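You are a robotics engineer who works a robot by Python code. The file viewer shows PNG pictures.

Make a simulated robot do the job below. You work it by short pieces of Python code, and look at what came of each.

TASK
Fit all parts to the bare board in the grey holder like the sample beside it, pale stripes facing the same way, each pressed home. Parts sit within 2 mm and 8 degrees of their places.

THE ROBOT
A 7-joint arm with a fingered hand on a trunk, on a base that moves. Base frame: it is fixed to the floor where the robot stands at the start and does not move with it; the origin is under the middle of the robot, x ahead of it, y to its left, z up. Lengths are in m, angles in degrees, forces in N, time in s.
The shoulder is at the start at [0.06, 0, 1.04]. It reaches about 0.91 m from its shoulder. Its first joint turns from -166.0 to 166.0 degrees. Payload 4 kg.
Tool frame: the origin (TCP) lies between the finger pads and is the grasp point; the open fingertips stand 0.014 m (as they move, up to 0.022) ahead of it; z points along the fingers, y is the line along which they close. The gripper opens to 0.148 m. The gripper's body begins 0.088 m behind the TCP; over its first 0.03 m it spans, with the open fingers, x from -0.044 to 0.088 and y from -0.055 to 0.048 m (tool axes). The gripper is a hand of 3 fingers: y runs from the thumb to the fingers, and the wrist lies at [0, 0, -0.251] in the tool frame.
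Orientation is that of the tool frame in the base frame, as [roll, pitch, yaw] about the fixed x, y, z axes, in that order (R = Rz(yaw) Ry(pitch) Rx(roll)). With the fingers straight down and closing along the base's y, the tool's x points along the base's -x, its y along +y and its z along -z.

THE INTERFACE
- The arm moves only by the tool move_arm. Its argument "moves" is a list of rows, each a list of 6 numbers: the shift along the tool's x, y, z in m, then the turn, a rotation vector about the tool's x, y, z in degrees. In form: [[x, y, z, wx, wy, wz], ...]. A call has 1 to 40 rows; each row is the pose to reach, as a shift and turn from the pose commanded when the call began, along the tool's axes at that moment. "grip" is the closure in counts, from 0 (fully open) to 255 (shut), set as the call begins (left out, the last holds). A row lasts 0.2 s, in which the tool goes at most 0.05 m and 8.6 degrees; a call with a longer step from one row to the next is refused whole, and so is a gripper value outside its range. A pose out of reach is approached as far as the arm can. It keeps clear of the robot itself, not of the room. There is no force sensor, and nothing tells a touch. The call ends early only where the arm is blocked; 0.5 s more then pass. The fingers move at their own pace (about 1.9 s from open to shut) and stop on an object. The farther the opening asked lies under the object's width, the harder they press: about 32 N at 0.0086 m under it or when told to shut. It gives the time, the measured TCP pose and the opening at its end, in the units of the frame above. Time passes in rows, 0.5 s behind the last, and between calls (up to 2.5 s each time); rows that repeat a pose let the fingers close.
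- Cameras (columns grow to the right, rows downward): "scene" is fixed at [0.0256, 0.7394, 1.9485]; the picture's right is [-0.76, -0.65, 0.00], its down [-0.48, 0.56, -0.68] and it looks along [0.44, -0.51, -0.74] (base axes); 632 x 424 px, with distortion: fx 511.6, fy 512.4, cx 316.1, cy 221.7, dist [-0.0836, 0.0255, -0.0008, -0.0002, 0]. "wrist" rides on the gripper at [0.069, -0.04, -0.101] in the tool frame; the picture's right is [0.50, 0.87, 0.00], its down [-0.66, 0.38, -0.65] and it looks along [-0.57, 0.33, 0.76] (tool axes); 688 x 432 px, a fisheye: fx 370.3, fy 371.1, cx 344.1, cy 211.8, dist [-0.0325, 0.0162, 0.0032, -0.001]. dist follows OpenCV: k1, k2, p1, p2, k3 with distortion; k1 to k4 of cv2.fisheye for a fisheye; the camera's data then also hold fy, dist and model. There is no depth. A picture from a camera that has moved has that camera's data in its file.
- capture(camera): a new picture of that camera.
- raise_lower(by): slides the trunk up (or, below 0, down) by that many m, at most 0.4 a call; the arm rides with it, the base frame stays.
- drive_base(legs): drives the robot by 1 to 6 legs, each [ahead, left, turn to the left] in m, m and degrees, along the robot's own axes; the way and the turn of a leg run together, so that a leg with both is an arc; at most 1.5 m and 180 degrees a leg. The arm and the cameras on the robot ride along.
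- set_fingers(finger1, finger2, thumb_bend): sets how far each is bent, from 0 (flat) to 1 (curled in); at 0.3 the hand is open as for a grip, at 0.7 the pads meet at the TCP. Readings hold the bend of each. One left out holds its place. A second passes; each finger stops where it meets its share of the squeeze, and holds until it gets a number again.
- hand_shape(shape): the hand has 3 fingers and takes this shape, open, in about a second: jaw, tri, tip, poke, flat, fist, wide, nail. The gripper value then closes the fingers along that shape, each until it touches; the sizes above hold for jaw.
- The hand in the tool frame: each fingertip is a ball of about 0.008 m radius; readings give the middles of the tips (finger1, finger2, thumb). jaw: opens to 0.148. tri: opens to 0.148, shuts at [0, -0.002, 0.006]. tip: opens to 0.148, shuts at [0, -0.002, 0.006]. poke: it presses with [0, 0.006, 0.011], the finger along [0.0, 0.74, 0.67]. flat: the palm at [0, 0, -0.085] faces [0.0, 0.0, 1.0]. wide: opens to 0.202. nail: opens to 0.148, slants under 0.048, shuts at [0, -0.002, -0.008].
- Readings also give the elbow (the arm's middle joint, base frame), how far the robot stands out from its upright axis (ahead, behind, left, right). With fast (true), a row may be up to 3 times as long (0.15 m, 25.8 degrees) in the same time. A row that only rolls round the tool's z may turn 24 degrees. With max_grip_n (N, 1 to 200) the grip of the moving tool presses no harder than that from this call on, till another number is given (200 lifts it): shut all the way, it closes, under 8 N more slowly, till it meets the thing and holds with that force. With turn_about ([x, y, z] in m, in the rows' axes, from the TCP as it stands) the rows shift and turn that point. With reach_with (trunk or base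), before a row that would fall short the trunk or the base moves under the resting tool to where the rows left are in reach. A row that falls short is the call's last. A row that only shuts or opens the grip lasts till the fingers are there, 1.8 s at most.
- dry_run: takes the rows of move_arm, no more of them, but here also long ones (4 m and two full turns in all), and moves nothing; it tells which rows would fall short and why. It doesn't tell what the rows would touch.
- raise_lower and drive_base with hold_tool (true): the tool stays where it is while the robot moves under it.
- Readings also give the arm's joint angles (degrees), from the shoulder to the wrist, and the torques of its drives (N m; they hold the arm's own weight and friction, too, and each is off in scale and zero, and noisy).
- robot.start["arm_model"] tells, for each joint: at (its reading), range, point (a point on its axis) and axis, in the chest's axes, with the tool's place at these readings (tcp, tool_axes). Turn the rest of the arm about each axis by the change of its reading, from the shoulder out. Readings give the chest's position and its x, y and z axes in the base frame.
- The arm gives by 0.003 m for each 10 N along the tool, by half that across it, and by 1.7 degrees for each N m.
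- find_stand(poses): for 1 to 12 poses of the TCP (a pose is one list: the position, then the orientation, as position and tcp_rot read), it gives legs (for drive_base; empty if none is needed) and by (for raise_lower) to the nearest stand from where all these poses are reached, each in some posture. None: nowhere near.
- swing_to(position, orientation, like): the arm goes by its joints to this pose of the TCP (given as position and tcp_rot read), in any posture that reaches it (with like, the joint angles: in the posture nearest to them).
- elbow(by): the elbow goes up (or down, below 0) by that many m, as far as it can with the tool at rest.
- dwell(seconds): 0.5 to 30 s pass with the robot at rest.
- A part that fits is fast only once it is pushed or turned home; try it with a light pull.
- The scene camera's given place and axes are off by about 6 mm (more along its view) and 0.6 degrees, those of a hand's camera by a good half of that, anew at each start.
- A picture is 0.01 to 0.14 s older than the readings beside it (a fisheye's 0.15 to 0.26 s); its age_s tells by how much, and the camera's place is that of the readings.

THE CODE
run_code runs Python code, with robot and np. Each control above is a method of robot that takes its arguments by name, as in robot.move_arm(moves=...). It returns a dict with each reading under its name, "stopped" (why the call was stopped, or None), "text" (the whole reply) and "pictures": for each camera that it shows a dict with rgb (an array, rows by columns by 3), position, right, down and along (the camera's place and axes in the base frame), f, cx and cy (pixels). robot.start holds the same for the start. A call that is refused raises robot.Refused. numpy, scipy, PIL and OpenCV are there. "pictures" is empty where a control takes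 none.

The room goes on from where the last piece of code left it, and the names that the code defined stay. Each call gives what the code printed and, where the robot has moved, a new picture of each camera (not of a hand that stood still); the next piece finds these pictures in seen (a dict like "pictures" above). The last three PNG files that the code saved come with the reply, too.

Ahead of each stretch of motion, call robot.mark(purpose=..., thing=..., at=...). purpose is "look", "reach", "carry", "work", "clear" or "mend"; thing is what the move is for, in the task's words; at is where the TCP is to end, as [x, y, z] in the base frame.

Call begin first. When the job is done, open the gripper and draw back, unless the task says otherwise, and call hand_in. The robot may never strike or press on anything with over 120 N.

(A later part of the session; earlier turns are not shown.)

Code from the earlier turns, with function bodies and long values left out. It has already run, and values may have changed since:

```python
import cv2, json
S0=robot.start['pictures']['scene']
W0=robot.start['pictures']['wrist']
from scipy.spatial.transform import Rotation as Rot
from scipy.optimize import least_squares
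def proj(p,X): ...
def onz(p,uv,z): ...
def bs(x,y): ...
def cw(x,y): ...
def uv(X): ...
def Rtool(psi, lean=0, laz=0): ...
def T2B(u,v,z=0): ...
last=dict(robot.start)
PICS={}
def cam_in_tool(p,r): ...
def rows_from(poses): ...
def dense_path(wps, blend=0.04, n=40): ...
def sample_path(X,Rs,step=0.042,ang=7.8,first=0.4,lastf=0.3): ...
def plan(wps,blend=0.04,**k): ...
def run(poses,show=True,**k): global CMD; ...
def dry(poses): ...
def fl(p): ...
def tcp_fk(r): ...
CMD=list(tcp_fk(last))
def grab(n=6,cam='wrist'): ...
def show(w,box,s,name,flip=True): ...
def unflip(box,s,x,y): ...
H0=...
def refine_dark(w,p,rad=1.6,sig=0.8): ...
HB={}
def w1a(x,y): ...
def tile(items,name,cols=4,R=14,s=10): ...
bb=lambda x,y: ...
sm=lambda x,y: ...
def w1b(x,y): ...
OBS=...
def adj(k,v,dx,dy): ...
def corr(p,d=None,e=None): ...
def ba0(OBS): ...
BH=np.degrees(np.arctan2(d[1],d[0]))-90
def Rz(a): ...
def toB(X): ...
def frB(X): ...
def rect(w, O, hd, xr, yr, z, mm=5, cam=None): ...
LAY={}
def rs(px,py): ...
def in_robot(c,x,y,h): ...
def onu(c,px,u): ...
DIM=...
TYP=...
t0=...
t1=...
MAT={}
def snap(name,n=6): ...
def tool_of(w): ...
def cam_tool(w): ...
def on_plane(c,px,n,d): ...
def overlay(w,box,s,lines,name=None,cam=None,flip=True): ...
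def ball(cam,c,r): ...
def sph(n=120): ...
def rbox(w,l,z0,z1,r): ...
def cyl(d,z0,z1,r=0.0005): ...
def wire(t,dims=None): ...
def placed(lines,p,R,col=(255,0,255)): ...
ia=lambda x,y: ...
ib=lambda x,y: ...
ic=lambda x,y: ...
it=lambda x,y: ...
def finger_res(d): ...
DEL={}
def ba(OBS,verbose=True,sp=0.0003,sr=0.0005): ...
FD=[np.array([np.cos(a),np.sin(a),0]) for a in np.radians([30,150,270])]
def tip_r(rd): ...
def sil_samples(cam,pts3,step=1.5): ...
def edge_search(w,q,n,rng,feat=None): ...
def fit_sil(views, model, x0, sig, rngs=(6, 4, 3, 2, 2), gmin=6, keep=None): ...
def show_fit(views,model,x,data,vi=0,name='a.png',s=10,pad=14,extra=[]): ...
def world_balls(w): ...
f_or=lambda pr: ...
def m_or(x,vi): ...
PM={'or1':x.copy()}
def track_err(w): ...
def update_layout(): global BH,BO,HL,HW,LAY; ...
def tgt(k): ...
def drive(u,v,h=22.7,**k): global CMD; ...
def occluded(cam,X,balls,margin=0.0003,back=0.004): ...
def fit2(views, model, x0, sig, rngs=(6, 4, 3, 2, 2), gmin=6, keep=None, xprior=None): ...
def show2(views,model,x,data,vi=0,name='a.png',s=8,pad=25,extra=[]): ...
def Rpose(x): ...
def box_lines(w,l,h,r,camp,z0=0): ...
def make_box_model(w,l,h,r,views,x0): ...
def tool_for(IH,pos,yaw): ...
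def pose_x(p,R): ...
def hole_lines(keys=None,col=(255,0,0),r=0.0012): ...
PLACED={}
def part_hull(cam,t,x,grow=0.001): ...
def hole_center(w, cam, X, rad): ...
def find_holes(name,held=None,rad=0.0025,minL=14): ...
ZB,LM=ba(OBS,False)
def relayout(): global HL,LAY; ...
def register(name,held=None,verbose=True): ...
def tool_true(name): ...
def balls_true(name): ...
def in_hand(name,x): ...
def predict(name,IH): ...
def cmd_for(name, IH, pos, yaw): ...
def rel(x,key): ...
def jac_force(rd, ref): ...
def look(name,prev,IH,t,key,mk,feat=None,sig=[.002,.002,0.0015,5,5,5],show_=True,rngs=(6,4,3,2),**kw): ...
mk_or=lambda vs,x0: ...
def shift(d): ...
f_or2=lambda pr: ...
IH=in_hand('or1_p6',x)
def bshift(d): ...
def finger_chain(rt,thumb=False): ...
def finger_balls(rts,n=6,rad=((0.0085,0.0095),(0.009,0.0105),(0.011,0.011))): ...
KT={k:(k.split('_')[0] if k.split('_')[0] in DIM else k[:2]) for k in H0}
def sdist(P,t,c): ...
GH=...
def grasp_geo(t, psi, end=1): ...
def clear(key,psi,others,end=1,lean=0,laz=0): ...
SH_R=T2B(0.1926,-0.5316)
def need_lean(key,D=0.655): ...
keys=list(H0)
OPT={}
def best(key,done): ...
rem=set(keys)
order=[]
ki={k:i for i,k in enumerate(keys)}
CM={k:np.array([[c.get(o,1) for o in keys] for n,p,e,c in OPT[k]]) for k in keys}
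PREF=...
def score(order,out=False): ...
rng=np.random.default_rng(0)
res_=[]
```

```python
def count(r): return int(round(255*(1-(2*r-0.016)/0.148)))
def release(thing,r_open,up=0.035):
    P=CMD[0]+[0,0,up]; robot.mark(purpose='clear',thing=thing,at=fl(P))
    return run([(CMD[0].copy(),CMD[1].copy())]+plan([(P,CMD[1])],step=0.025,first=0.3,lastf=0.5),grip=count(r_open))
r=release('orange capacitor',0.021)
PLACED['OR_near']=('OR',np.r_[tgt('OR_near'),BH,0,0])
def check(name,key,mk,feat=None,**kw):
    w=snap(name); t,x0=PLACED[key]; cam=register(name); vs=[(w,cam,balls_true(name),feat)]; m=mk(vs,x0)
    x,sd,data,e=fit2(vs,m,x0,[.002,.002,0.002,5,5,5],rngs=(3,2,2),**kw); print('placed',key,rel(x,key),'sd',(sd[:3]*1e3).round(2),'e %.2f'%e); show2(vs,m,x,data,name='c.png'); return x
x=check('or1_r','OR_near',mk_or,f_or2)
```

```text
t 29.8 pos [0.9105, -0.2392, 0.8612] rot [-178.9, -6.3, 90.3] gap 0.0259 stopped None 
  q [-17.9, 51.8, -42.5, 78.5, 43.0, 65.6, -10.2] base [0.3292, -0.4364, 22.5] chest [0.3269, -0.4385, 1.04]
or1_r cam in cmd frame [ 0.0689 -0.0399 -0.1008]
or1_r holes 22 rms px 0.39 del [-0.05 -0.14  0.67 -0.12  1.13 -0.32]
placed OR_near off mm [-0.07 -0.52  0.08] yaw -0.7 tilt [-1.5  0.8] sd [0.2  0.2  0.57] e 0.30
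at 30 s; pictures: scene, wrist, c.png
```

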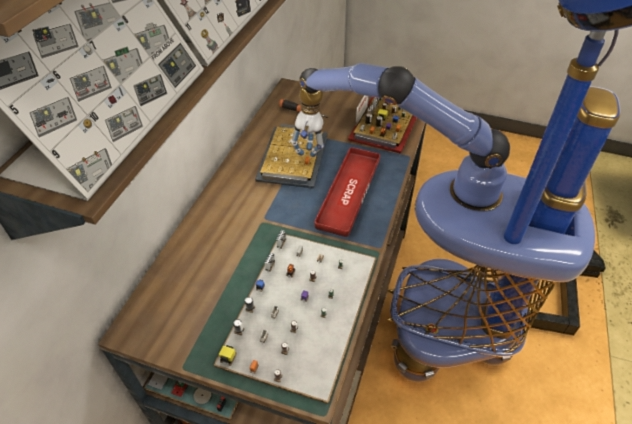

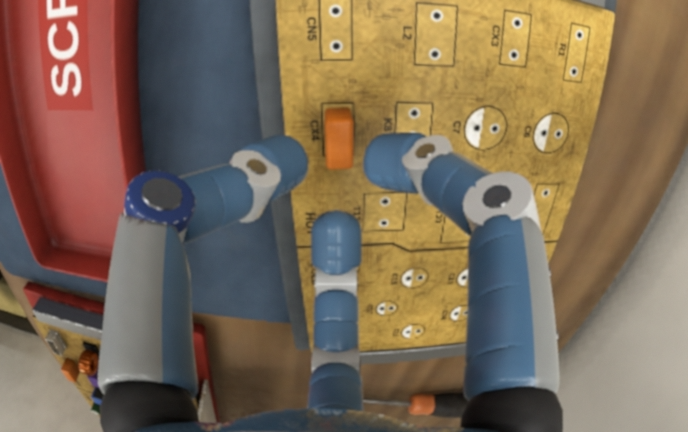

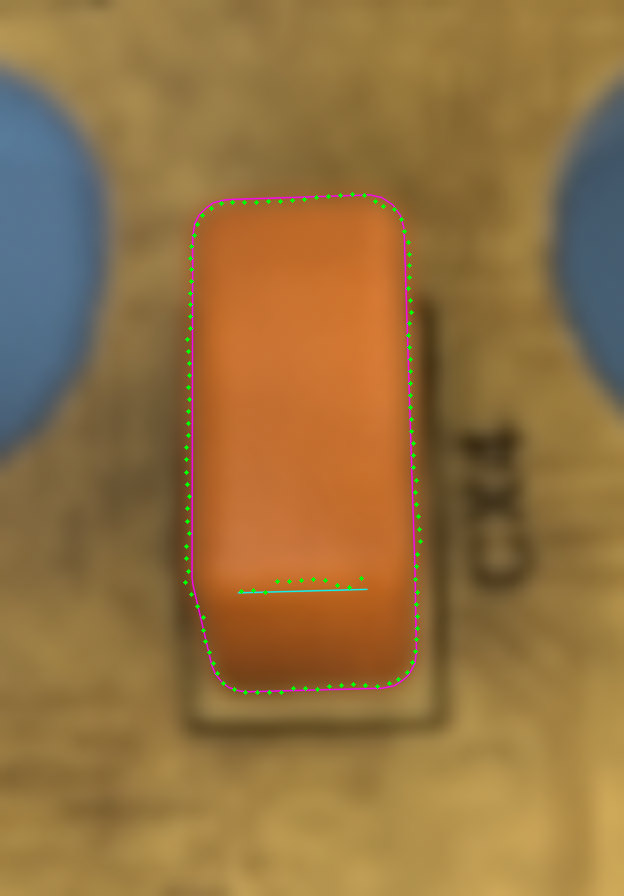

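```python
def find_holes(name,held=None,rad=0.0025,minL=14):
    w=PICS[name]; cam=corr(w,None,DEL.get(name)); bl=balls_true(name); hs=[part_hull(cam,t,x) for t,x in list(PLACED.values())+([held] if held else [])]
    p,R=tool_true(name); bl=finger_balls(tip_r(w['read']),10); bl[:,:3]=bl[:,:3]@R.T+p
    out={}
    for k in HL:
        X=frB(HL[k])[0]; q=proj(cam,X)[0]
        if not(10<q[0]<678 and 9<q[1]<400) or k[0] in PLACED: continue
        d=X-cam['position']
        if -d[2]/np.linalg.norm(d)<0.5: continue
        if occluded(cam,X[None],bl,margin=0.003)[0] or any(cv2.pointPolygonTest(h,(float(q[0]),float(q[1])),True)>-4 for h in hs): continue
        Y,L=hole_center(w,cam,X,rad)
        if Y is not None and L>minL: out[k]=(proj(cam,Y)[0],Y-X,L)
    return out
def register(name,held=None,verbose=True):
    w=PICS[name]; DEL.setdefault(name,np.zeros(6))
    for rad in (0.003,0.0012):
        hs=find_holes(name,held,rad); ks=list(hs)
        if len(ks)<2: print('few holes',len(ks)); return corr(w,None,DEL[name])
        X=frB([HL[k] for k in ks]); q=np.array([hs[k][0] for k in ks]); sg=np.array([0.0012]*3+[0.001]*3)
        def res(z): return np.r_[z,((proj(corr(w,None,z*sg),X)-q)/0.3).ravel()]
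        s=least_squares(res,DEL[name]/sg,loss='soft_l1'); DEL[name]=s.x*sg
    e=np.linalg.norm(s.fun[6:].reshape(-1,2),axis=1)*0.3
    w['holes']={k:hs[k][0] for k,ee in zip(ks,e) if ee<0.8}
    if verbose: print(name,'holes',len(ks),'med px %.2f max %.2f'%(np.median(e),e.max()),'del',(DEL[name]*1e3).round(2))
    return corr(w,None,DEL[name])
def ba_add(names):
    global ZB,LM
    for n in names:
        for k in HB: OBS[k].pop(n,None)
        for k,q in PICS[n]['holes'].items(): OBS[k][n]=q
sv=PLACED.pop('OR_near')
for n in('or1_p','or1_p2'): register(n,('OR',predict(n,IH)))
PLACED['OR_near']=sv; register('or1_r')
ba_add(['or1_p','or1_p2','or1_r']); ZB,LM=ba(OBS,False,sp=0.0007,sr=0.0007); relayout()
for n in('or1_p','or1_p2','or1_r'):
    p,Rt=tool_true(n); c=PICS[n]['cmd']; print(n,(p-c[0])*1e3,np.degrees(Rot.from_matrix(Rt@c[1].T).as_rotvec()))
for k in H0: print(k,((HL[k,0]-HL[k,1])*1e3).round(1)[:2],end='; ')
```

```text
or1_p holes 21 med px 0.12 max 0.41 del [ 0.19  0.88 -0.65 -0.17  0.66  0.11]
or1_p2 holes 22 med px 0.17 max 0.51 del [-1.19 -0.53 -0.27  0.32  0.32  1.19]
or1_r holes 20 med px 0.15 max 0.42 del [-0.04 -0.15  0.66 -0.11  0.98 -0.27]
cal [ 0.0037 -0.0007 -0.0038  0.0058  0.0005 -0.0011 -0.0004  0.0014 -0.0027 -0.0014 -0.0048 -0.0031  0.8078] 
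sd [0.0003 0.0006 0.0012 0.001  0.0015 0.0015 0.0053 0.0051 0.0053 0.003  0.0033 0.0044 0.0013] rms 0.4484387517832086 fing [-0.1326 -0.0013 -1.009   0.4104]
bare1 [-0.6  -0.51  0.4   0.3  -0.27 -0.18]
or1_h [-0.33 -0.33 -0.17 -0.1  -0.08  0.05]
or1_p [ 0.48  0.93 -0.68 -0.09  0.14 -0.1 ]
or1_p2 [-0.87 -0.5  -0.32  0.34 -0.24  0.79]
or1_r [ 0.29 -0.13  0.61 -0.06  0.35 -0.48]
samp1 [ 0.77 -0.26  0.11  0.18  0.22  0.01]
w0 [-0.5   0.41 -0.1  -0.14 -0.18 -0.4 ]
w1 [-0.15  0.31 -0.07 -0.31 -0.02  0.51]
31.33198754543615 [ 0.9883 -0.2461  0.8078] [np.float64(19.99), np.float64(28.07), np.float64(27.66), np.float64(24.07), np.float64(16.03), np.float64(16.03), np.float64(15.95), np.float64(15.84)]
or1_p [1.0396 1.0154 0.9636] [-0.1374 -0.1689  0.3095]
or1_p2 [1.7202 0.4693 0.4102] [ 0.1383 -0.0987  0.4688]
or1_r [ 1.0221  0.3488 -0.3573] [-0.0991  0.0533  0.3728]
F [ 0. 20.]; K_far [10.1 -0. ]; HS_a [ 0.4 28. ]; HS_b [-0.1 27.7]; G_far [ 5.9 -0.1]; OR_far [ 0.1 16. ]; K_near [10.1 -0.1]; YEL [-0.1 24.1]; B_a [7.6 0. ]; B_b [7.3 0. ]; IND [ 0.1 18. ]; PUR [ 0.4 12. ]; BLUE [ 0.  14.1]; B_c [ 7.8 -0.1]; B_d [ 7.9 -0.1]; G_mid [ 6.3 -0.1]; CN1 [ 0.1 15.9]; OR_near [-0.  15.8]; G_near [6.1 0. ]; CN2 [-0.  16.1];
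at 30 s; pictures: none, as the robot has not moved
```

```python
def resync(names):
    global CMD
    dp=np.mean([tool_true(n)[0]-PICS[n]['cmd'][0] for n in names],0); dR=Rot.from_matrix([tool_true(n)[1]@PICS[n]['cmd'][1].T for n in names]).mean()
    CMD=[CMD[0]+dp,dR.as_matrix()@CMD[1]]; print('resync mm',(dp*1e3).round(2),np.degrees(dR.as_rotvec()).round(2))
resync(['or1_p','or1_p2','or1_r'])
ZR=0.7918
cW0=corr(W0,None,DEL['w0']); cS=corr(S0)
for k in t0: MAT[k]=onz(cW0,cw(*t0[k]),ZR+DIM[TYP[k]][3])[0]
for k in t1: MAT[k]=LM['t_'+k].copy()
MAT['B4']=onz(cS,bs(437,812),ZR+0.026)[0]
print({k:(uv(v)[0]*1e3).round().tolist() for k,v in MAT.items()})
def psi_of(R): return np.degrees(np.arctan2(-R[1,0],-R[0,0]))
PSI=[psi_of(CMD[1])]   # unwound heading of the hand
def via(R0,R1,dpsi,f):
    # orientation part way from R0 to R1, turning by dpsi about the vertical
    A=Rz(dpsi*f)@R0; E=Rot.from_matrix(R1@(Rz(dpsi)@R0).T).as_rotvec(); return Rot.from_rotvec(E*f).as_matrix()@A
def travel(P,R,psi,z,pre=0.0,post=0.02,step=0.045,lastf=0.3,ang=8.2):
    # lift (pre), cross at height z, come down on P; psi is the unwound end heading
    P0,R0=CMD; dpsi=psi-PSI[0]; d=P-P0; d[2]=0; L=np.linalg.norm(d); pts=[P0.copy()]
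    if pre>0: pts.append(np.r_[P0[:2],max(z-0.004,P0[2]+pre)])
    a=min(0.25,0.05/L)
    pts+=[np.r_[(P0+a*d)[:2],z],np.r_[(P0+(1-a)*d)[:2],z]]
    if post>0: pts.append(np.r_[P[:2],max(P[2]+post*0.5,z-0.004) if post>0.02 else P[2]+min(post,max(z-P[2],0.004))])
    pts.append(P.copy()); X,_=dense_path([(p,R0) for p in pts],blend=0.018,n=24)
    s=np.clip((X[:,:2]-P0[:2])@d[:2]/L**2,0,1); s=np.maximum.accumulate(s); s[-1]=1
    Rs=Rot.from_matrix([via(R0,R,dpsi,f) for f in s]); PSI_next[0]=psi
    return sample_path(X,Rs,step=step,ang=ang,lastf=lastf)
PSI_next=[0]
def go(ps,**k):
    r=run(ps,**k); PSI[0]=PSI_next[0]; return r
psi=22.7-30; P=np.r_[MAT['G1'][:2],0.85]
ps=travel(P,Rtool(psi),psi,0.875); dry(ps); print(np.array([uv(p)[0] for p,_ in ps]))
robot.mark(purpose='reach',thing='green capacitor',at=fl([P[0],P[1],0.8125]))
r=go(ps)
w=snap('G1_h'); show(w,(270,50,410,190),8,'a.png')
```

```text
resync mm [1.26 0.61 0.34] [-0.03 -0.07  0.38]
{'G1': [521.0, -193.0, 813.0], 'G2': [518.0, -88.0, 813.0], 'G3': [519.0, -24.0, 812.0], 'or1': [586.0, -202.0, 810.0], 'B1': [583.0, -128.0, 819.0], 'pur': [583.0, -60.0, 808.0], 'B2': [577.0, 40.0, 818.0], 'B3': [578.0, 106.0, 818.0], 'con1': [650.0, -204.0, 803.0], 'hs1': [715.0, -221.0, 822.0], 'hs2': [714.0, -134.0, 824.0], 'blue': [714.0, -53.0, 808.0], 'K1': [714.0, 19.0, 827.0], 'K2': [710.0, 90.0, 827.0], 'yel': [706.0, 172.0, 818.0], 'or2': [632.0, 174.0, 810.0], 'con2': [641.0, 11.0, 805.0], 'con3': [641.0, 88.0, 805.0], 'ind': [644.0, -128.0, 818.0], 'B4': [570.0, 180.0, 818.0]}
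13 every row is in reach
fingertips at the last pose, as now bent (base frame): [[0.539, 0.037, 0.844], [0.575, 0.032, 0.844], [0.553, 0.005, 0.844]]
[[ 0.7404 -0.5581  0.8649]
 [ 0.7245 -0.5316  0.8732]
 [ 0.7029 -0.4957  0.875 ]
 [ 0.6814 -0.4598  0.875 ]
 [ 0.6598 -0.4239  0.875 ]
 [ 0.6383 -0.388   0.875 ]
 [ 0.6168 -0.3521  0.875 ]
 [ 0.5952 -0.3163  0.875 ]
 [ 0.5737 -0.2804  0.875 ]
 [ 0.5521 -0.2445  0.8749]
 [ 0.5327 -0.2122  0.8723]
 [ 0.5213 -0.1931  0.8628]
 [ 0.5211 -0.1927  0.85  ]]
t 32.8 pos [0.5559, 0.0259, 0.8495] rot [-180.0, 0.1, 172.6] gap 0.0269 stopped None 
  q [-67.3, 36.7, -28.5, 100.9, 22.2, 48.1, -31.3] base [0.3292, -0.4364, 22.5] chest [0.3267, -0.4384, 1.0398]
G1_h cam in cmd frame [ 0.0695 -0.0372 -0.0994]
at 33 s; pictures: scene, wrist, a.png
```

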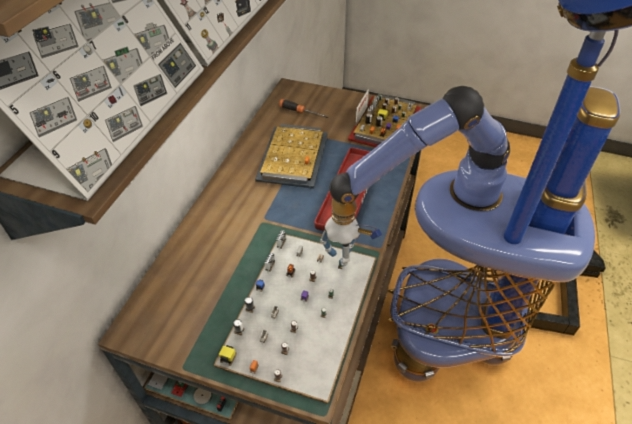

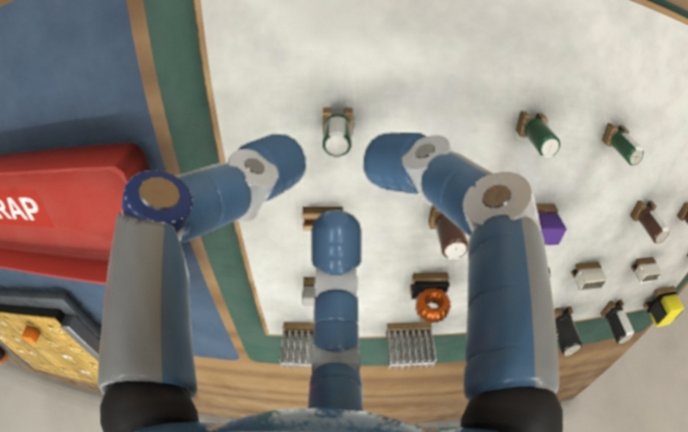

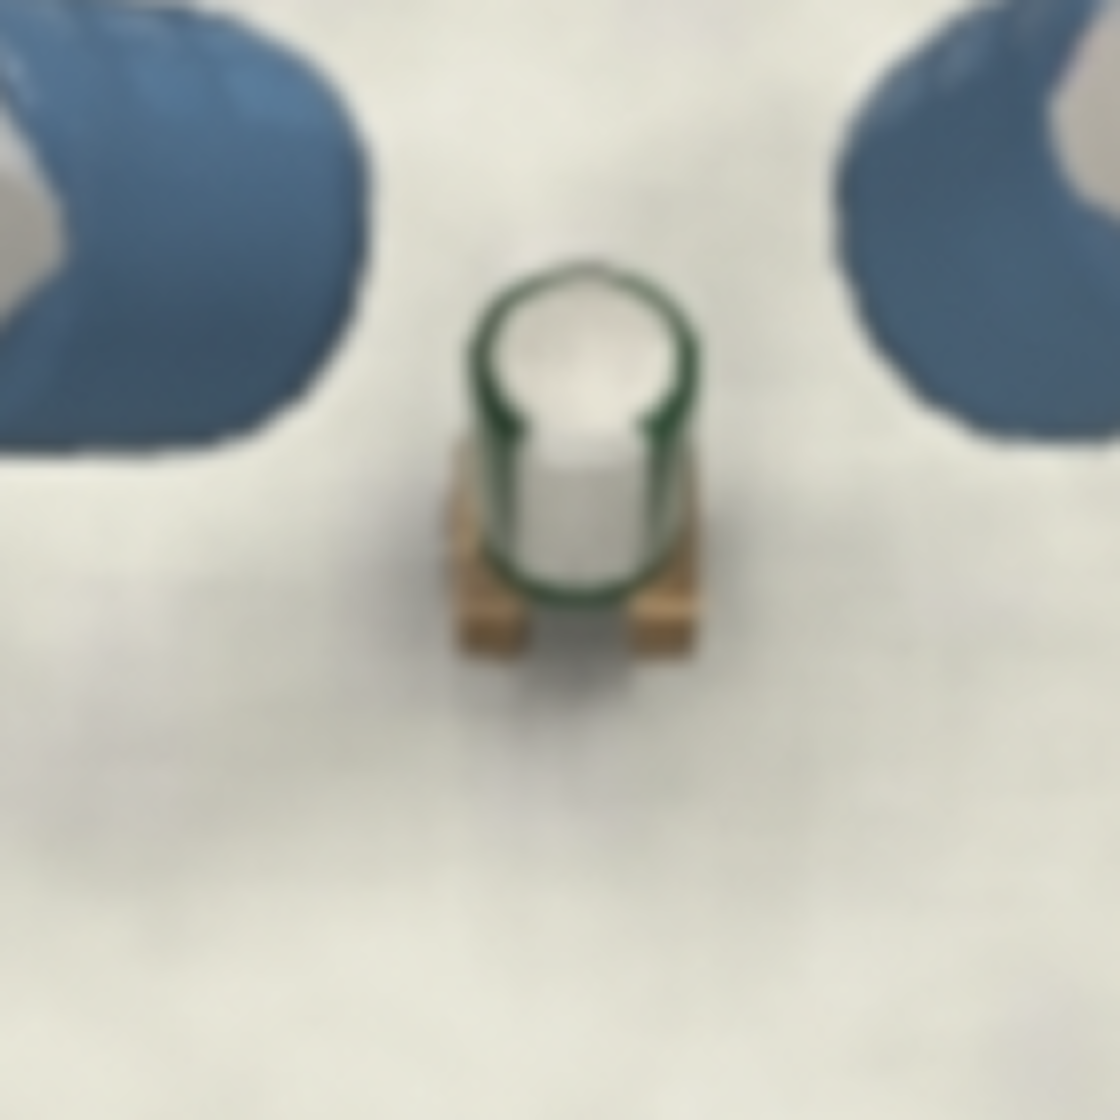

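```python
CMD=[CMD[0]+[0.0014,0.0021,0],Rot.from_rotvec(np.radians([0.03,0.07,-0.38])).as_matrix()@CMD[1]]; PICS['G1_h']['cmd']=[CMD[0].copy(),CMD[1].copy()]
print(track_err(w))
def cap_geo(D,h,dd,sw,so,camp):
    # stripe on the part's -x side
    a0=np.arcsin(min(0.95,sw/dd))+0.25; a=np.linspace(-np.pi+a0,np.pi-a0,41)
    L=[np.c_[dd/2*np.cos(a),dd/2*np.sin(a),np.full_like(a,h)]]
    d=camp[:2]/np.linalg.norm(camp[:2])
    for s in(-1,1):
        n=np.array([-np.sqrt(1-(sw/D)**2),s*sw/D])
        if n@d>0.35: L.append(np.array([[-so,s*sw/2,0.003],[-so,s*sw/2,h-0.001]]))
        L.append(np.array([[-np.sqrt(max(dd*dd-sw*sw,1e-8))/2-0.0003,s*sw/2,h],[-so+0.0002,s*sw/2,h]]))
    if -d[0]>0.5: L.append(np.array([[-so,-sw/2+.0007,h],[-so,sw/2-.0007,h]]))
    return [cyl(D,0,h,0.0006)],L
def make_cap_model(dims,views,x0):
    R0=Rpose(x0); cps=[R0.T@(v[1]['position']-np.array(x0[:3])) for v in views]
    def m(x,vi):
        R=Rpose(x); A,L=cap_geo(*(x[6:11] if len(x)>6 else dims),cps[vi]); return [p@R.T+x[:3] for p in A],[q@R.T+x[:3] for q in L]
    return m
name='G1_h'; cam=corr(w); vs=[(w,cam,balls_true(name),None)]
top=onz(cam,unflip((270,50,410,190),8,585,355),ZR+0.0205)[0]
x0=[top[0],top[1],ZR,22.7,0,0,0.012,0.0205,0.0096,0.0066,0.006]
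m=make_cap_model(None,vs,x0); x,sd,data,e=fit2(vs,m,x0,[.002,.002,0,8,0,0,.001,.002,.001,.001,.001],rngs=(2.5,2,1.5,1.5)); print(x,sd,e); show2(vs,m,x,data,s=16,pad=12);
```

```text
(array([-0.0017,  0.0009, -0.0012]), array([-0.064 , -0.1938,  0.2594]))
[ 0.554   0.0256  0.7918 20.9021  0.      0.      0.0128  0.0195  0.0099  0.0069  0.0067] [0.0001 0.0001 0.     0.5967 0.     0.     0.0001 0.0003 0.0001 0.0001 0.0001] 0.13557962301378695
at 33 s; pictures: a.png
```

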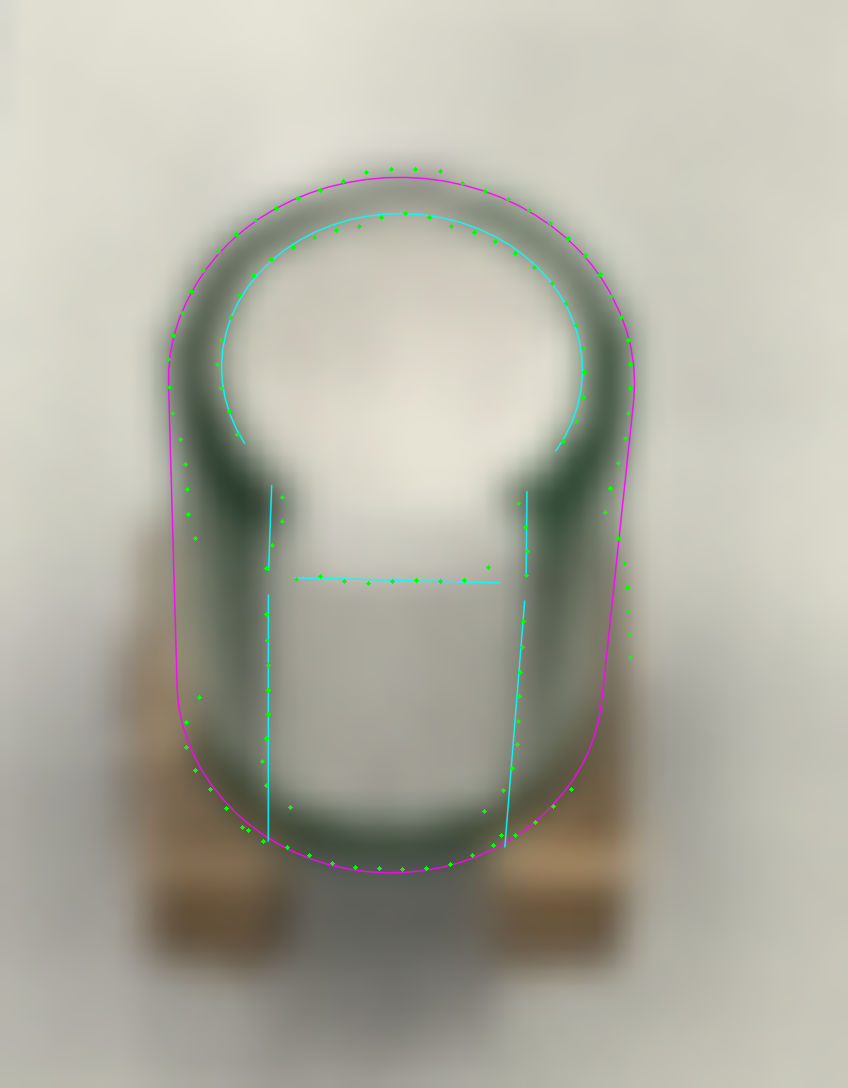

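```python
DIM['G']=('c',0.0125,0.0125,0.020); CAPD={'G':(0.0127,0.0198,0.0099,0.0069,0.0067)}
def pick(name,x,off,gh,R,force=16,tipz=0.0055):
    # off: world xy of the fingertips' centre from the part's axis; gh: their height over the part's underside
    p,Rt=tool_true(name); P=np.r_[x[0]+off[0],x[1]+off[1],x[2]+gh]-R[:,2]*tipz; Pc=CMD[0]+(P-p); Pc[2]=0.5*(Pc[2]+P[2])
    print('correction mm',((Pc-CMD[0])*1e3).round(1))
    ps=plan([(Pc+[0,0,0.6*(CMD[0][2]-Pc[2])],R),(Pc,R)],blend=0.008,step=0.02,ang=5,lastf=0.25); run(ps,show=False)
    w=snap(name[:-2]+'_g',3)
    r=run([tuple(CMD)],grip=255,max_grip_n=force); w=snap(name[:-2]+'_c'); print(r['fingertips']); return w
xm=x[:6].copy()
w=pick('G1_h',xm,[0,0],0.015,Rtool(xm[3]-30))
mk_cap=lambda t:(lambda vs,x0:make_cap_model(CAPD[t],vs,x0))
def fit_in(name,mk,x0,sig,feat=None,rngs=(4,3,2,1.5),out='a.png',s=10,pad=20,**kw):
    w=PICS[name]; cam=corr(w,None,DEL.get(name)); vs=[(w,cam,balls_true(name),feat)]; m=mk(vs,x0); x,sd,data,e=fit2(vs,m,x0,sig,rngs=rngs,**kw)
    IH=in_hand(name,x); print(name,x,'sd',(sd[:3]*1e3).round(2),sd[3:6].round(1),'e %.2f'%e,'in tool',(IH[0]*1e3).round(1))
    if out: show2(vs,m,x,data,name=out,s=s,pad=pad)
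    return x
xg=fit_in('G1_g',mk_cap('G'),xm,[.002,.002,0.0007,4,0,0],out='b.png')
IH=in_hand('G1_g',xg); x=fit_in('G1_c',mk_cap('G'),predict('G1_c',IH),[.002,.002,0.0007,4,3,3])
```

```text
correction mm [ -0.7  -0.7 -37.1]
G1_g cam in cmd frame [ 0.0705 -0.0405 -0.1015]
t 35.4 pos [0.5533, 0.0254, 0.8137] rot [180.0, 0.1, 171.1] gap 0.0119 stopped None 
  q [-65.8, 40.3, -26.3, 102.0, 24.4, 43.5, -31.5] base [0.3292, -0.4364, 22.5] chest [0.3268, -0.4384, 1.0398]
G1_c cam in cmd frame [ 0.0704 -0.0406 -0.1015]
[[0.0084, 0.0043, 0.0056], [-0.0092, 0.0052, 0.0054], [0.0006, -0.013, 0.0051]]
G1_g [ 0.5562  0.0259  0.7912 23.0898  0.      0.    ] sd [0.34 0.13 0.47] [0.6 0.  0. ] e 0.33 in tool [-2.1  1.4 22.7]
G1_c [ 0.5583  0.0248  0.7912 21.1641 -1.6964 -1.0891] sd [0.48 0.44 0.68] [4.  1.3 0.8] e 0.12 in tool [-4.3  0.7 22.6]
at 35 s; pictures: scene, wrist, b.png, a.png
```

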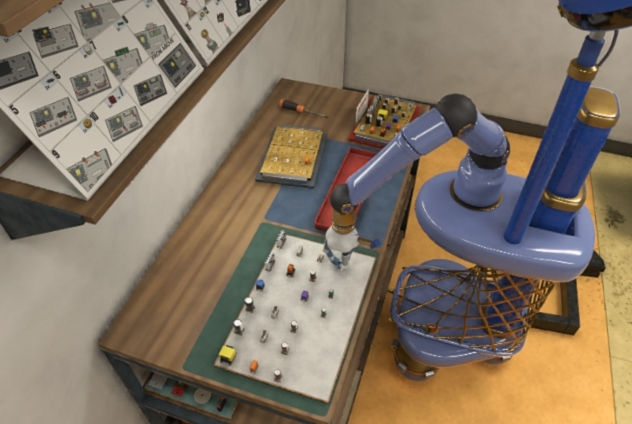

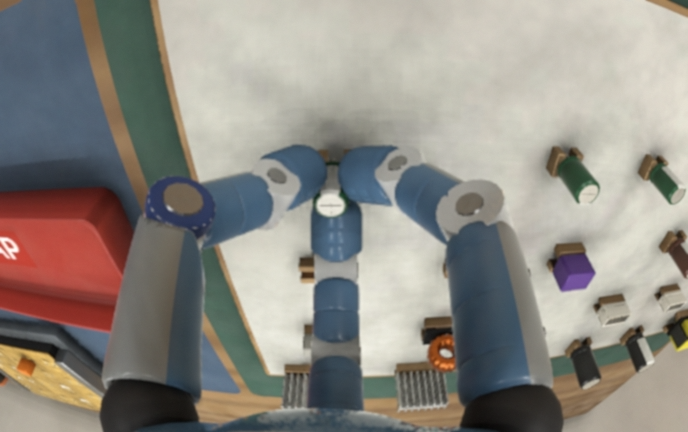

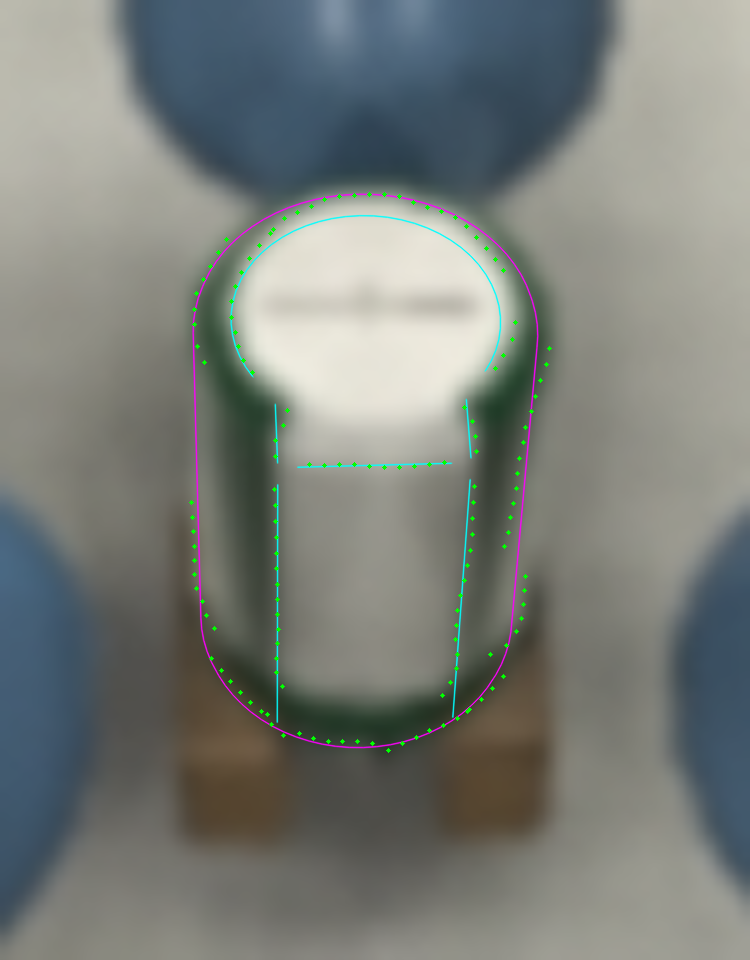

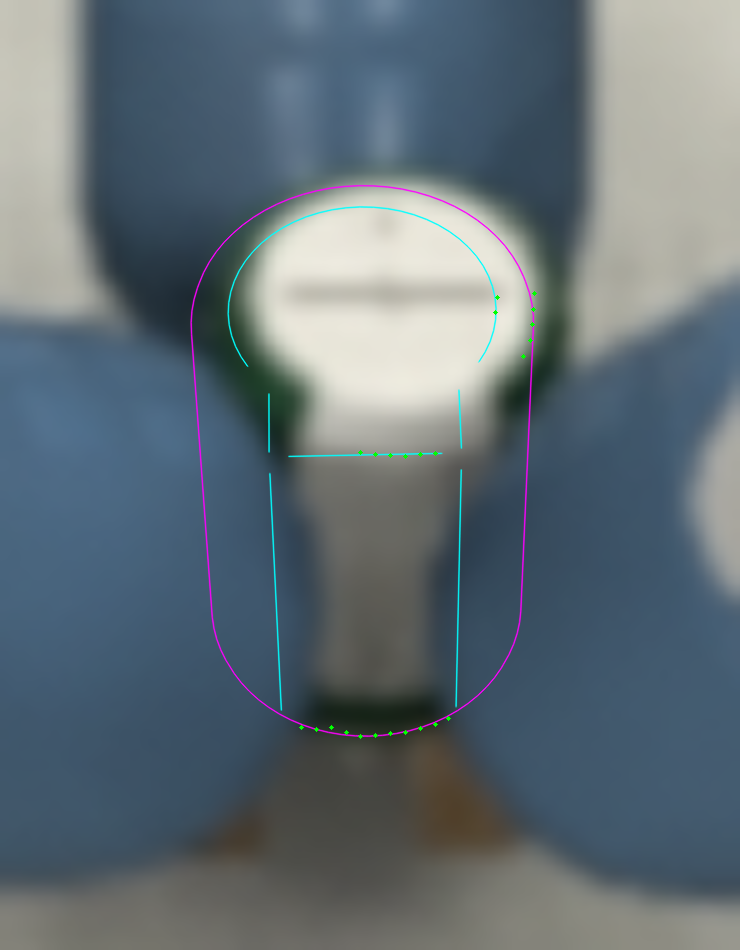

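```python
def cap_geo(D,h,dd,sw,so,camp,rr=0.001):
    a0=np.arcsin(min(0.95,sw/dd))+0.22; a=np.linspace(-np.pi+a0,np.pi-a0,41)
    L=[np.c_[dd/2*np.cos(a),dd/2*np.sin(a),np.full_like(a,h)]]
    d=camp[:2]/np.linalg.norm(camp[:2])
    for s in(-1,1):
        n=np.array([-np.sqrt(1-(sw/D)**2),s*sw/D])
        if n@d>0.35: L.append(np.array([[-so,s*sw/2,0.005],[-so,s*sw/2,h-0.001]]))
        L.append(np.array([[-np.sqrt(max(dd*dd-sw*sw,1e-8))/2-0.0006,s*sw/2,h-0.0002],[-so+0.0003,s*sw/2,h-0.0002]]))
    if -d[0]>0.5: L.append(np.array([[-so,-sw/2+.0007,h-0.0002],[-so,sw/2-.0007,h-0.0002]]))
    return [cyl(D,0,h-0.0004,rr)],L
def blue_mask(w):
    im=cv2.GaussianBlur(w['rgb'],(0,0),0.7).astype(int); return (im[...,2]-im[...,0]>14)&(im[...,2]-im[...,1]>5)
def keep_cap(views):
    ms=[cv2.dilate(blue_mask(v[0]).astype(np.uint8),cv2.getStructuringElement(cv2.MORPH_ELLIPSE,(5,5))) for v in views]
    ms0=[blue_mask(v[0]) for v in views]
    def k(X,n,x,vi,pi):
        q=proj(views[vi][1],X); i=np.clip(np.round(q).astype(int),0,[687,431])
        if pi==1: return np.ones(len(X),bool)
        ok=ms[vi][i[:,1],i[:,0]]==0
        if pi==0:
            Xl=(X-x[:3])@Rpose(x); ok&=~((Xl[:,0]<0)&(abs(Xl[:,1])<x_sw(x)/2+0.0005)&(Xl[:,2]>0.003))
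        return ok
    return k
CUR={'t':'G'}
def x_sw(x): return x[9] if len(x)>6 else CAPD[CUR['t']][3]
def fit_cap(name,t,x0,sig,rngs=(3,2,1.5,1.5),out='a.png',s=12,pad=14,extra=[]):
    CUR['t']=t; w=PICS[name]; cam=corr(w,None,DEL.get(name)); vs=[(w,cam,None,None)]; m=make_cap_model(CAPD.get(t),vs,x0)
    x,sd,data,e=fit2(vs,m,x0,sig,rngs=rngs,keep=keep_cap(vs)); IH=in_hand(name,x)
    print(name,x,'sd',(sd[:3]*1e3).round(2),sd[3:6].round(1),'e %.2f'%e,'in tool',(IH[0]*1e3).round(1),'top',((IH[0]+IH[1][:,2]*DIM[t][3])*1e3).round(1))
    if out: show2(vs,m,x,data,name=out,s=s,pad=pad,extra=extra)
    return x
pg,_=tool_of(PICS['G1_g']); print(pg,PICS['G1_g']['cmd'][0])
x0=[*xg[:2],ZR,22,0,0,0.0125,0.0205,0.0103,0.0069,0.0065]; x0[0]-=0.0005
xg=fit_cap('G1_g','G',x0,[.002,.002,0,4,0,0,.001,.001,.001,.001,.001],out='b.png')
CAPD['G']=tuple(xg[6:])
IH=in_hand('G1_g',xg); x0=predict('G1_c',IH); x0[:3]+=Rz(22)@[0.0005,-0.001,0]
x=fit_cap('G1_c','G',x0,[.002,.002,0.0005,4,4,4])
```

```text
[0.5538 0.0249 0.8138] [0.5557 0.0247 0.8129]
G1_g [ 0.555   0.0252  0.7918 21.0018  0.      0.      0.0113  0.0216  0.0102  0.0069  0.0071] sd [0.14 0.06 0.  ] [0.5 0.  0. ] e 0.27 in tool [-1.1  0.6 22. ] top [-1.2  0.5  2. ]
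G1_c [ 0.5565  0.0238  0.7932 21.3902  0.1777 -0.888 ] sd [0.34 0.35 0.44] [1.1 0.9 0.5] e 0.19 in tool [-2.7 -0.7 20.7] top [-2.5 -0.8  0.7]
at 35 s; pictures: b.png, a.png
```

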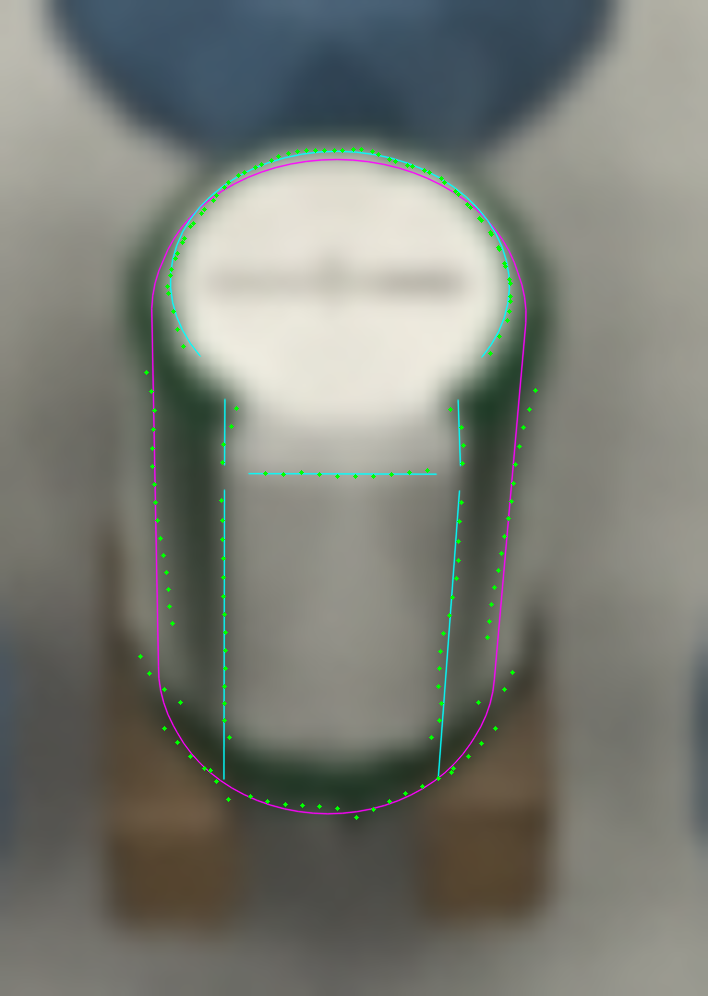

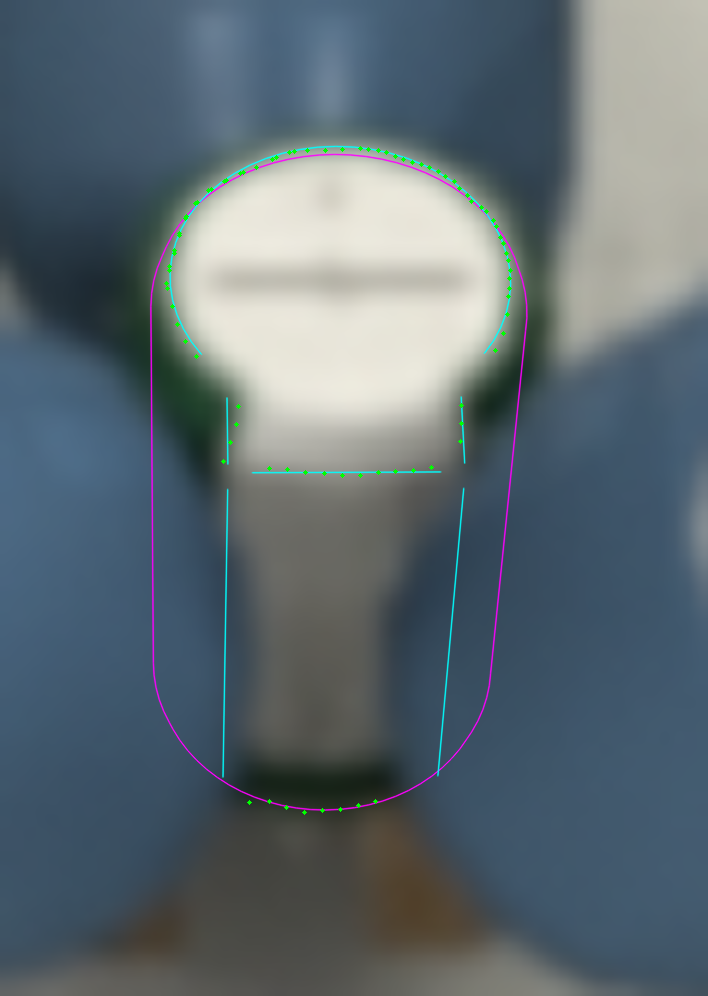

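```python
def keep_cap(views):
    ms=[cv2.dilate(blue_mask(v[0]).astype(np.uint8),cv2.getStructuringElement(cv2.MORPH_ELLIPSE,(5,5))) for v in views]
    def k(X,n,x,vi,pi):
        q=proj(views[vi][1],X); i=np.clip(np.round(q).astype(int),0,[687,431])
        if pi==1: return np.ones(len(X),bool)
        ok=ms[vi][i[:,1],i[:,0]]==0
        if pi==0:
            R=Rpose(x); Xl=(X-x[:3])@R; c=(views[vi][1]['position']-x[:3])@R; d=c[:2]/np.linalg.norm(c[:2]); rr=np.linalg.norm(Xl[:,:2],axis=1)
            ok&=(Xl[:,2]<0.002)&((Xl[:,:2]@d)/rr>0.62)
        return ok
    return k
x0=[*xg[:2],ZR,22,0,0,0.0125,0.0205,0.0103,0.0069,0.0065]
xg=fit_cap('G1_g','G',x0,[.002,.002,0,4,0,0,0,.001,.001,.001,.001],out='b.png'); CAPD['G']=tuple(xg[6:])
IH=in_hand('G1_g',xg); x0=predict('G1_c',IH); x0[:3]+=Rz(22)@[0.0005,-0.001,0]
x=fit_cap('G1_c','G',x0,[.002,.002,0.0005,4,4,4],out=None); IH=in_hand('G1_c',x)
def unwind(R,near): 
    p=psi_of(R); return p+360*round((near-p)/360)
def carry(thing,key,IH,yaw,near,z=0.895,hover=0.010):
    P,R=tool_for(IH,tgt(key)+[0,0,hover],yaw); psi=unwind(R,near)
    ps=travel(P,R,psi,z,pre=0.02,post=0.03,lastf=0.22); dry(ps)
    robot.mark(purpose='carry',thing=thing,at=fl(P-[0,0,hover])); return go(ps)
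r=carry('green capacitor','G_near',IH,BH,0,z=0.875)
def look_cap(name,t,IH,key,sig=[.0015,.0015,0.0005,5,4,4],prev=None,out='a.png',rngs=(4,3,2,1.5)):
    w=snap(name); DEL[name]=np.zeros(6); register(name,(t,predict(name,IH))); x0=predict(name,IH)
    print('pred',rel(x0,key),' tool-cmd mm',((tool_true(name)[0]-CMD[0])*1e3).round(2))
    x=fit_cap(name,t,x0,sig,out=out,extra=hole_lines([key]),rngs=rngs); print('fit ',rel(x,key)); print('tips',np.round(np.array(tip_r(last))*1e3,1),[t_[2] for t_ in last['fingertips']],'tq',last['joint torques']); return x
x=look_cap('G1_p','G',IH,'G_near')
```

```text
G1_g [ 0.5557  0.0255  0.7918 21.014   0.      0.      0.0125  0.0206  0.0104  0.0069  0.007 ] sd [0.09 0.05 0.  ] [0.6 0.  0. ] e 0.17 in tool [-1.8  0.9 22. ] top [-1.8  0.9  2. ]
G1_c [ 0.557   0.024   0.7933 21.5794  0.4328 -0.4925] sd [0.36 0.36 0.46] [1.1 1.  0.5] e 0.12 in tool [-3.1 -0.3 20.5] top [-3.  -0.5  0.5]
16 every row is in reach
fingertips at the last pose, as now bent (base frame): [[0.946, -0.298, 0.834], [0.965, -0.297, 0.834], [0.955, -0.316, 0.834]]
t 39.1 pos [0.9549, -0.3045, 0.8393] rot [-179.5, -0.4, -179.0] gap 0.0118 stopped None 
  q [-3.0, 54.5, -26.9, 68.2, 23.8, 63.2, -93.2] base [0.3292, -0.4364, 22.5] chest [0.3271, -0.4384, 1.0401]
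G1_p cam in cmd frame [ 0.069  -0.04   -0.1025]
G1_p holes 15 med px 0.16 max 0.58 del [-1.36  0.09  1.85  1.32  0.32  0.9 ]
pred off mm [ 0.56 -0.61 10.12] yaw 0.1 tilt [0.1 0.2]  tool-cmd mm [ 0.88 -0.23  0.13]
G1_p [ 0.959  -0.3041  0.8173 31.348   0.4738  0.4811] sd [0.35 0.33 0.49] [1.3 0.9 0.6] e 0.17 in tool [-3.5 -0.  21.1] top [-3.5 -0.4  1.1]
fit  off mm [ 1.1  -0.54  9.58] yaw 0.0 tilt [0.7 0.2]
tips [ 9.4 10.6 12.3] [0.0056, 0.0054, 0.0046] tq [0.22, -18.51, -2.62, -5.6, -0.06, -0.05, -0.01]
at 39 s; pictures: scene, wrist, b.png, a.png
```

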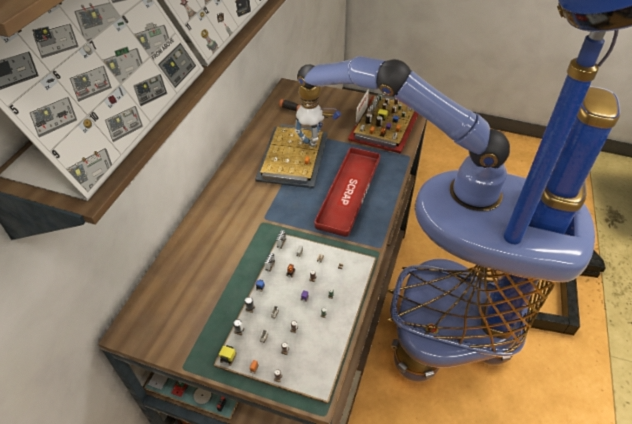

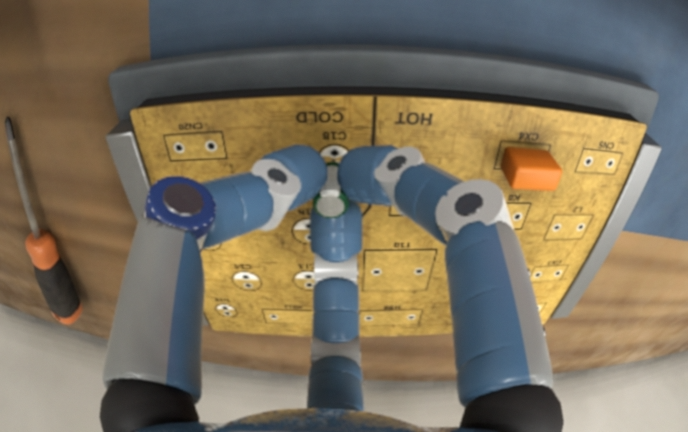

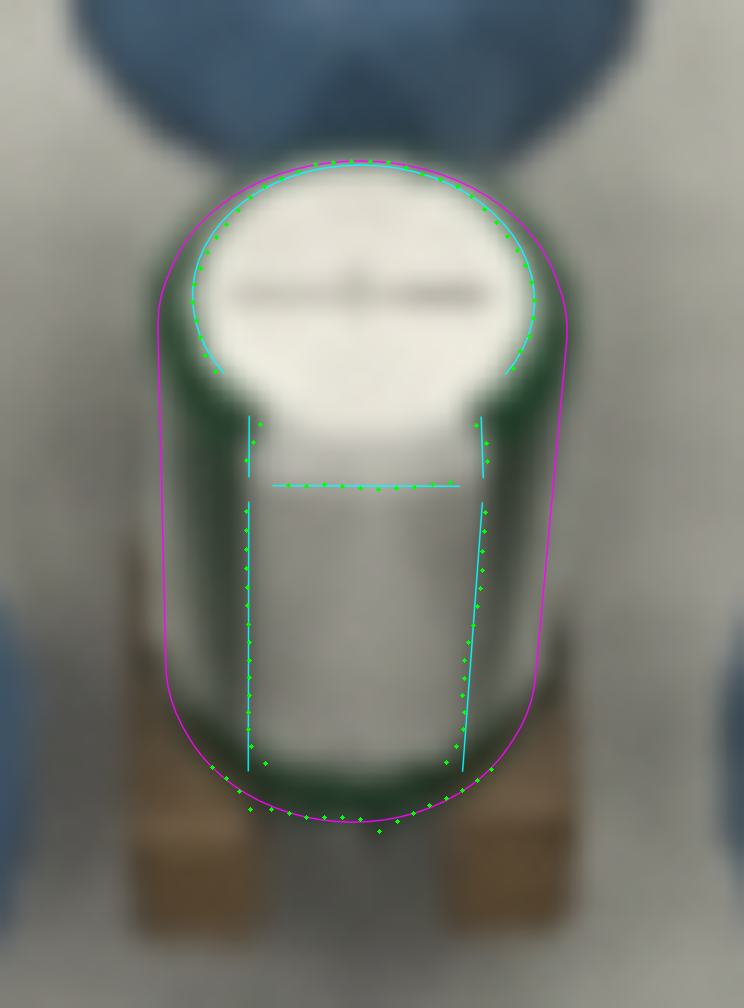

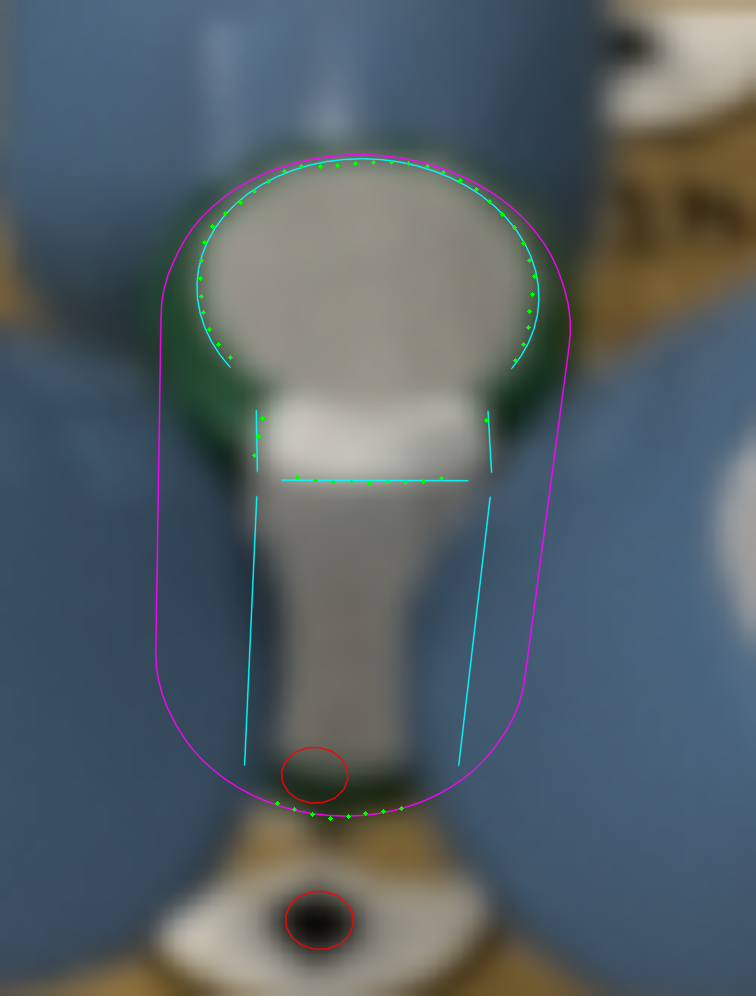

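```python
for n in('or1_h','or1_g'):
    for ft in (f_or,f_or2,None):
        x0=[*PM['or1'][:2],0.7935,22.3,0,0]; xx=fit_in(n,mk_or,x0,[.003,.003,.004,4,0,0],feat=ft,out=None)
L=[]
items=[]
for n in('or1_h','or1_g','G1_h','G1_g'):
    c=corr(PICS[n],None,DEL.get(n))
    for k in('t_G1','t_G2','t_B1','t_K1','t_pur','t_hs2','m_fr','m_nr'):
        q=proj(c,LM[k])[0]
        if 5<q[0]<683 and 5<q[1]<427 and not occluded(c,LM[k][None],world_balls(PICS[n]))[0]: items.append((k+' '+n,PICS[n],q))
tile(items,'a.png',cols=6,R=20,s=6); print([(i[0],i[2].round(1).tolist()) for i in items])
```

```text
or1_h [ 0.619   0.0383  0.7902 22.3539  0.      0.    ] sd [0.24 0.22 0.59] [0.4 0.  0. ] e 0.10 in tool [-1.5 -5.8 71.7]
or1_h [ 0.6186  0.0388  0.7917 21.8458  0.      0.    ] sd [0.2  0.19 0.51] [0.3 0.  0. ] e 0.11 in tool [-0.8 -6.  70.2]
or1_h [ 0.6181  0.0393  0.7929 22.1411  0.      0.    ] sd [0.24 0.23 0.59] [0.3 0.  0. ] e 0.16 in tool [-0.1 -6.3 69. ]
or1_g [ 0.6179  0.0395  0.7935 22.5933  0.      0.    ] sd [0.16 0.15 0.27] [0.2 0.  0. ] e 0.12 in tool [ 0.2 -4.8 17.9]
or1_g [ 0.6178  0.0396  0.7938 22.143   0.      0.    ] sd [0.16 0.14 0.26] [0.2 0.  0. ] e 0.19 in tool [ 0.3 -4.8 17.7]
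or1_g [ 0.6174  0.0399  0.7944 22.1823  0.      0.    ] sd [0.15 0.14 0.25] [0.2 0.  0. ] e 0.14 in tool [ 0.8 -5.1 17.1]
[('t_G1 or1_h', [206.8, 52.0]), ('t_hs2 or1_h', [598.4, 161.1]), ('m_fr or1_h', [460.8, 259.2]), ('m_nr or1_h', [71.7, 83.1]), ('t_G1 or1_g', [161.2, 100.5]), ('t_B1 or1_g', [452.3, 12.5]), ('t_hs2 or1_g', [650.9, 223.2]), ('m_nr or1_g', [23.1, 126.4]), ('t_G1 G1_h', [330.5, 146.5]), ('t_G2 G1_h', [547.6, 148.5]), ('t_B1 G1_h', [452.6, 253.8]), ('t_hs2 G1_h', [409.8, 367.3]), ('m_fr G1_h', [265.5, 336.4]), ('t_G1 G1_g', [330.1, 199.5]), ('t_G2 G1_g', [583.2, 191.1]), ('t_K1 G1_g', [588.1, 381.7]), ('t_pur G1_g', [574.9, 278.0]), ('t_hs2 G1_g', [421.1, 406.3]), ('m_fr G1_g', [268.4, 372.7])]
at 39 s; pictures: a.png
```

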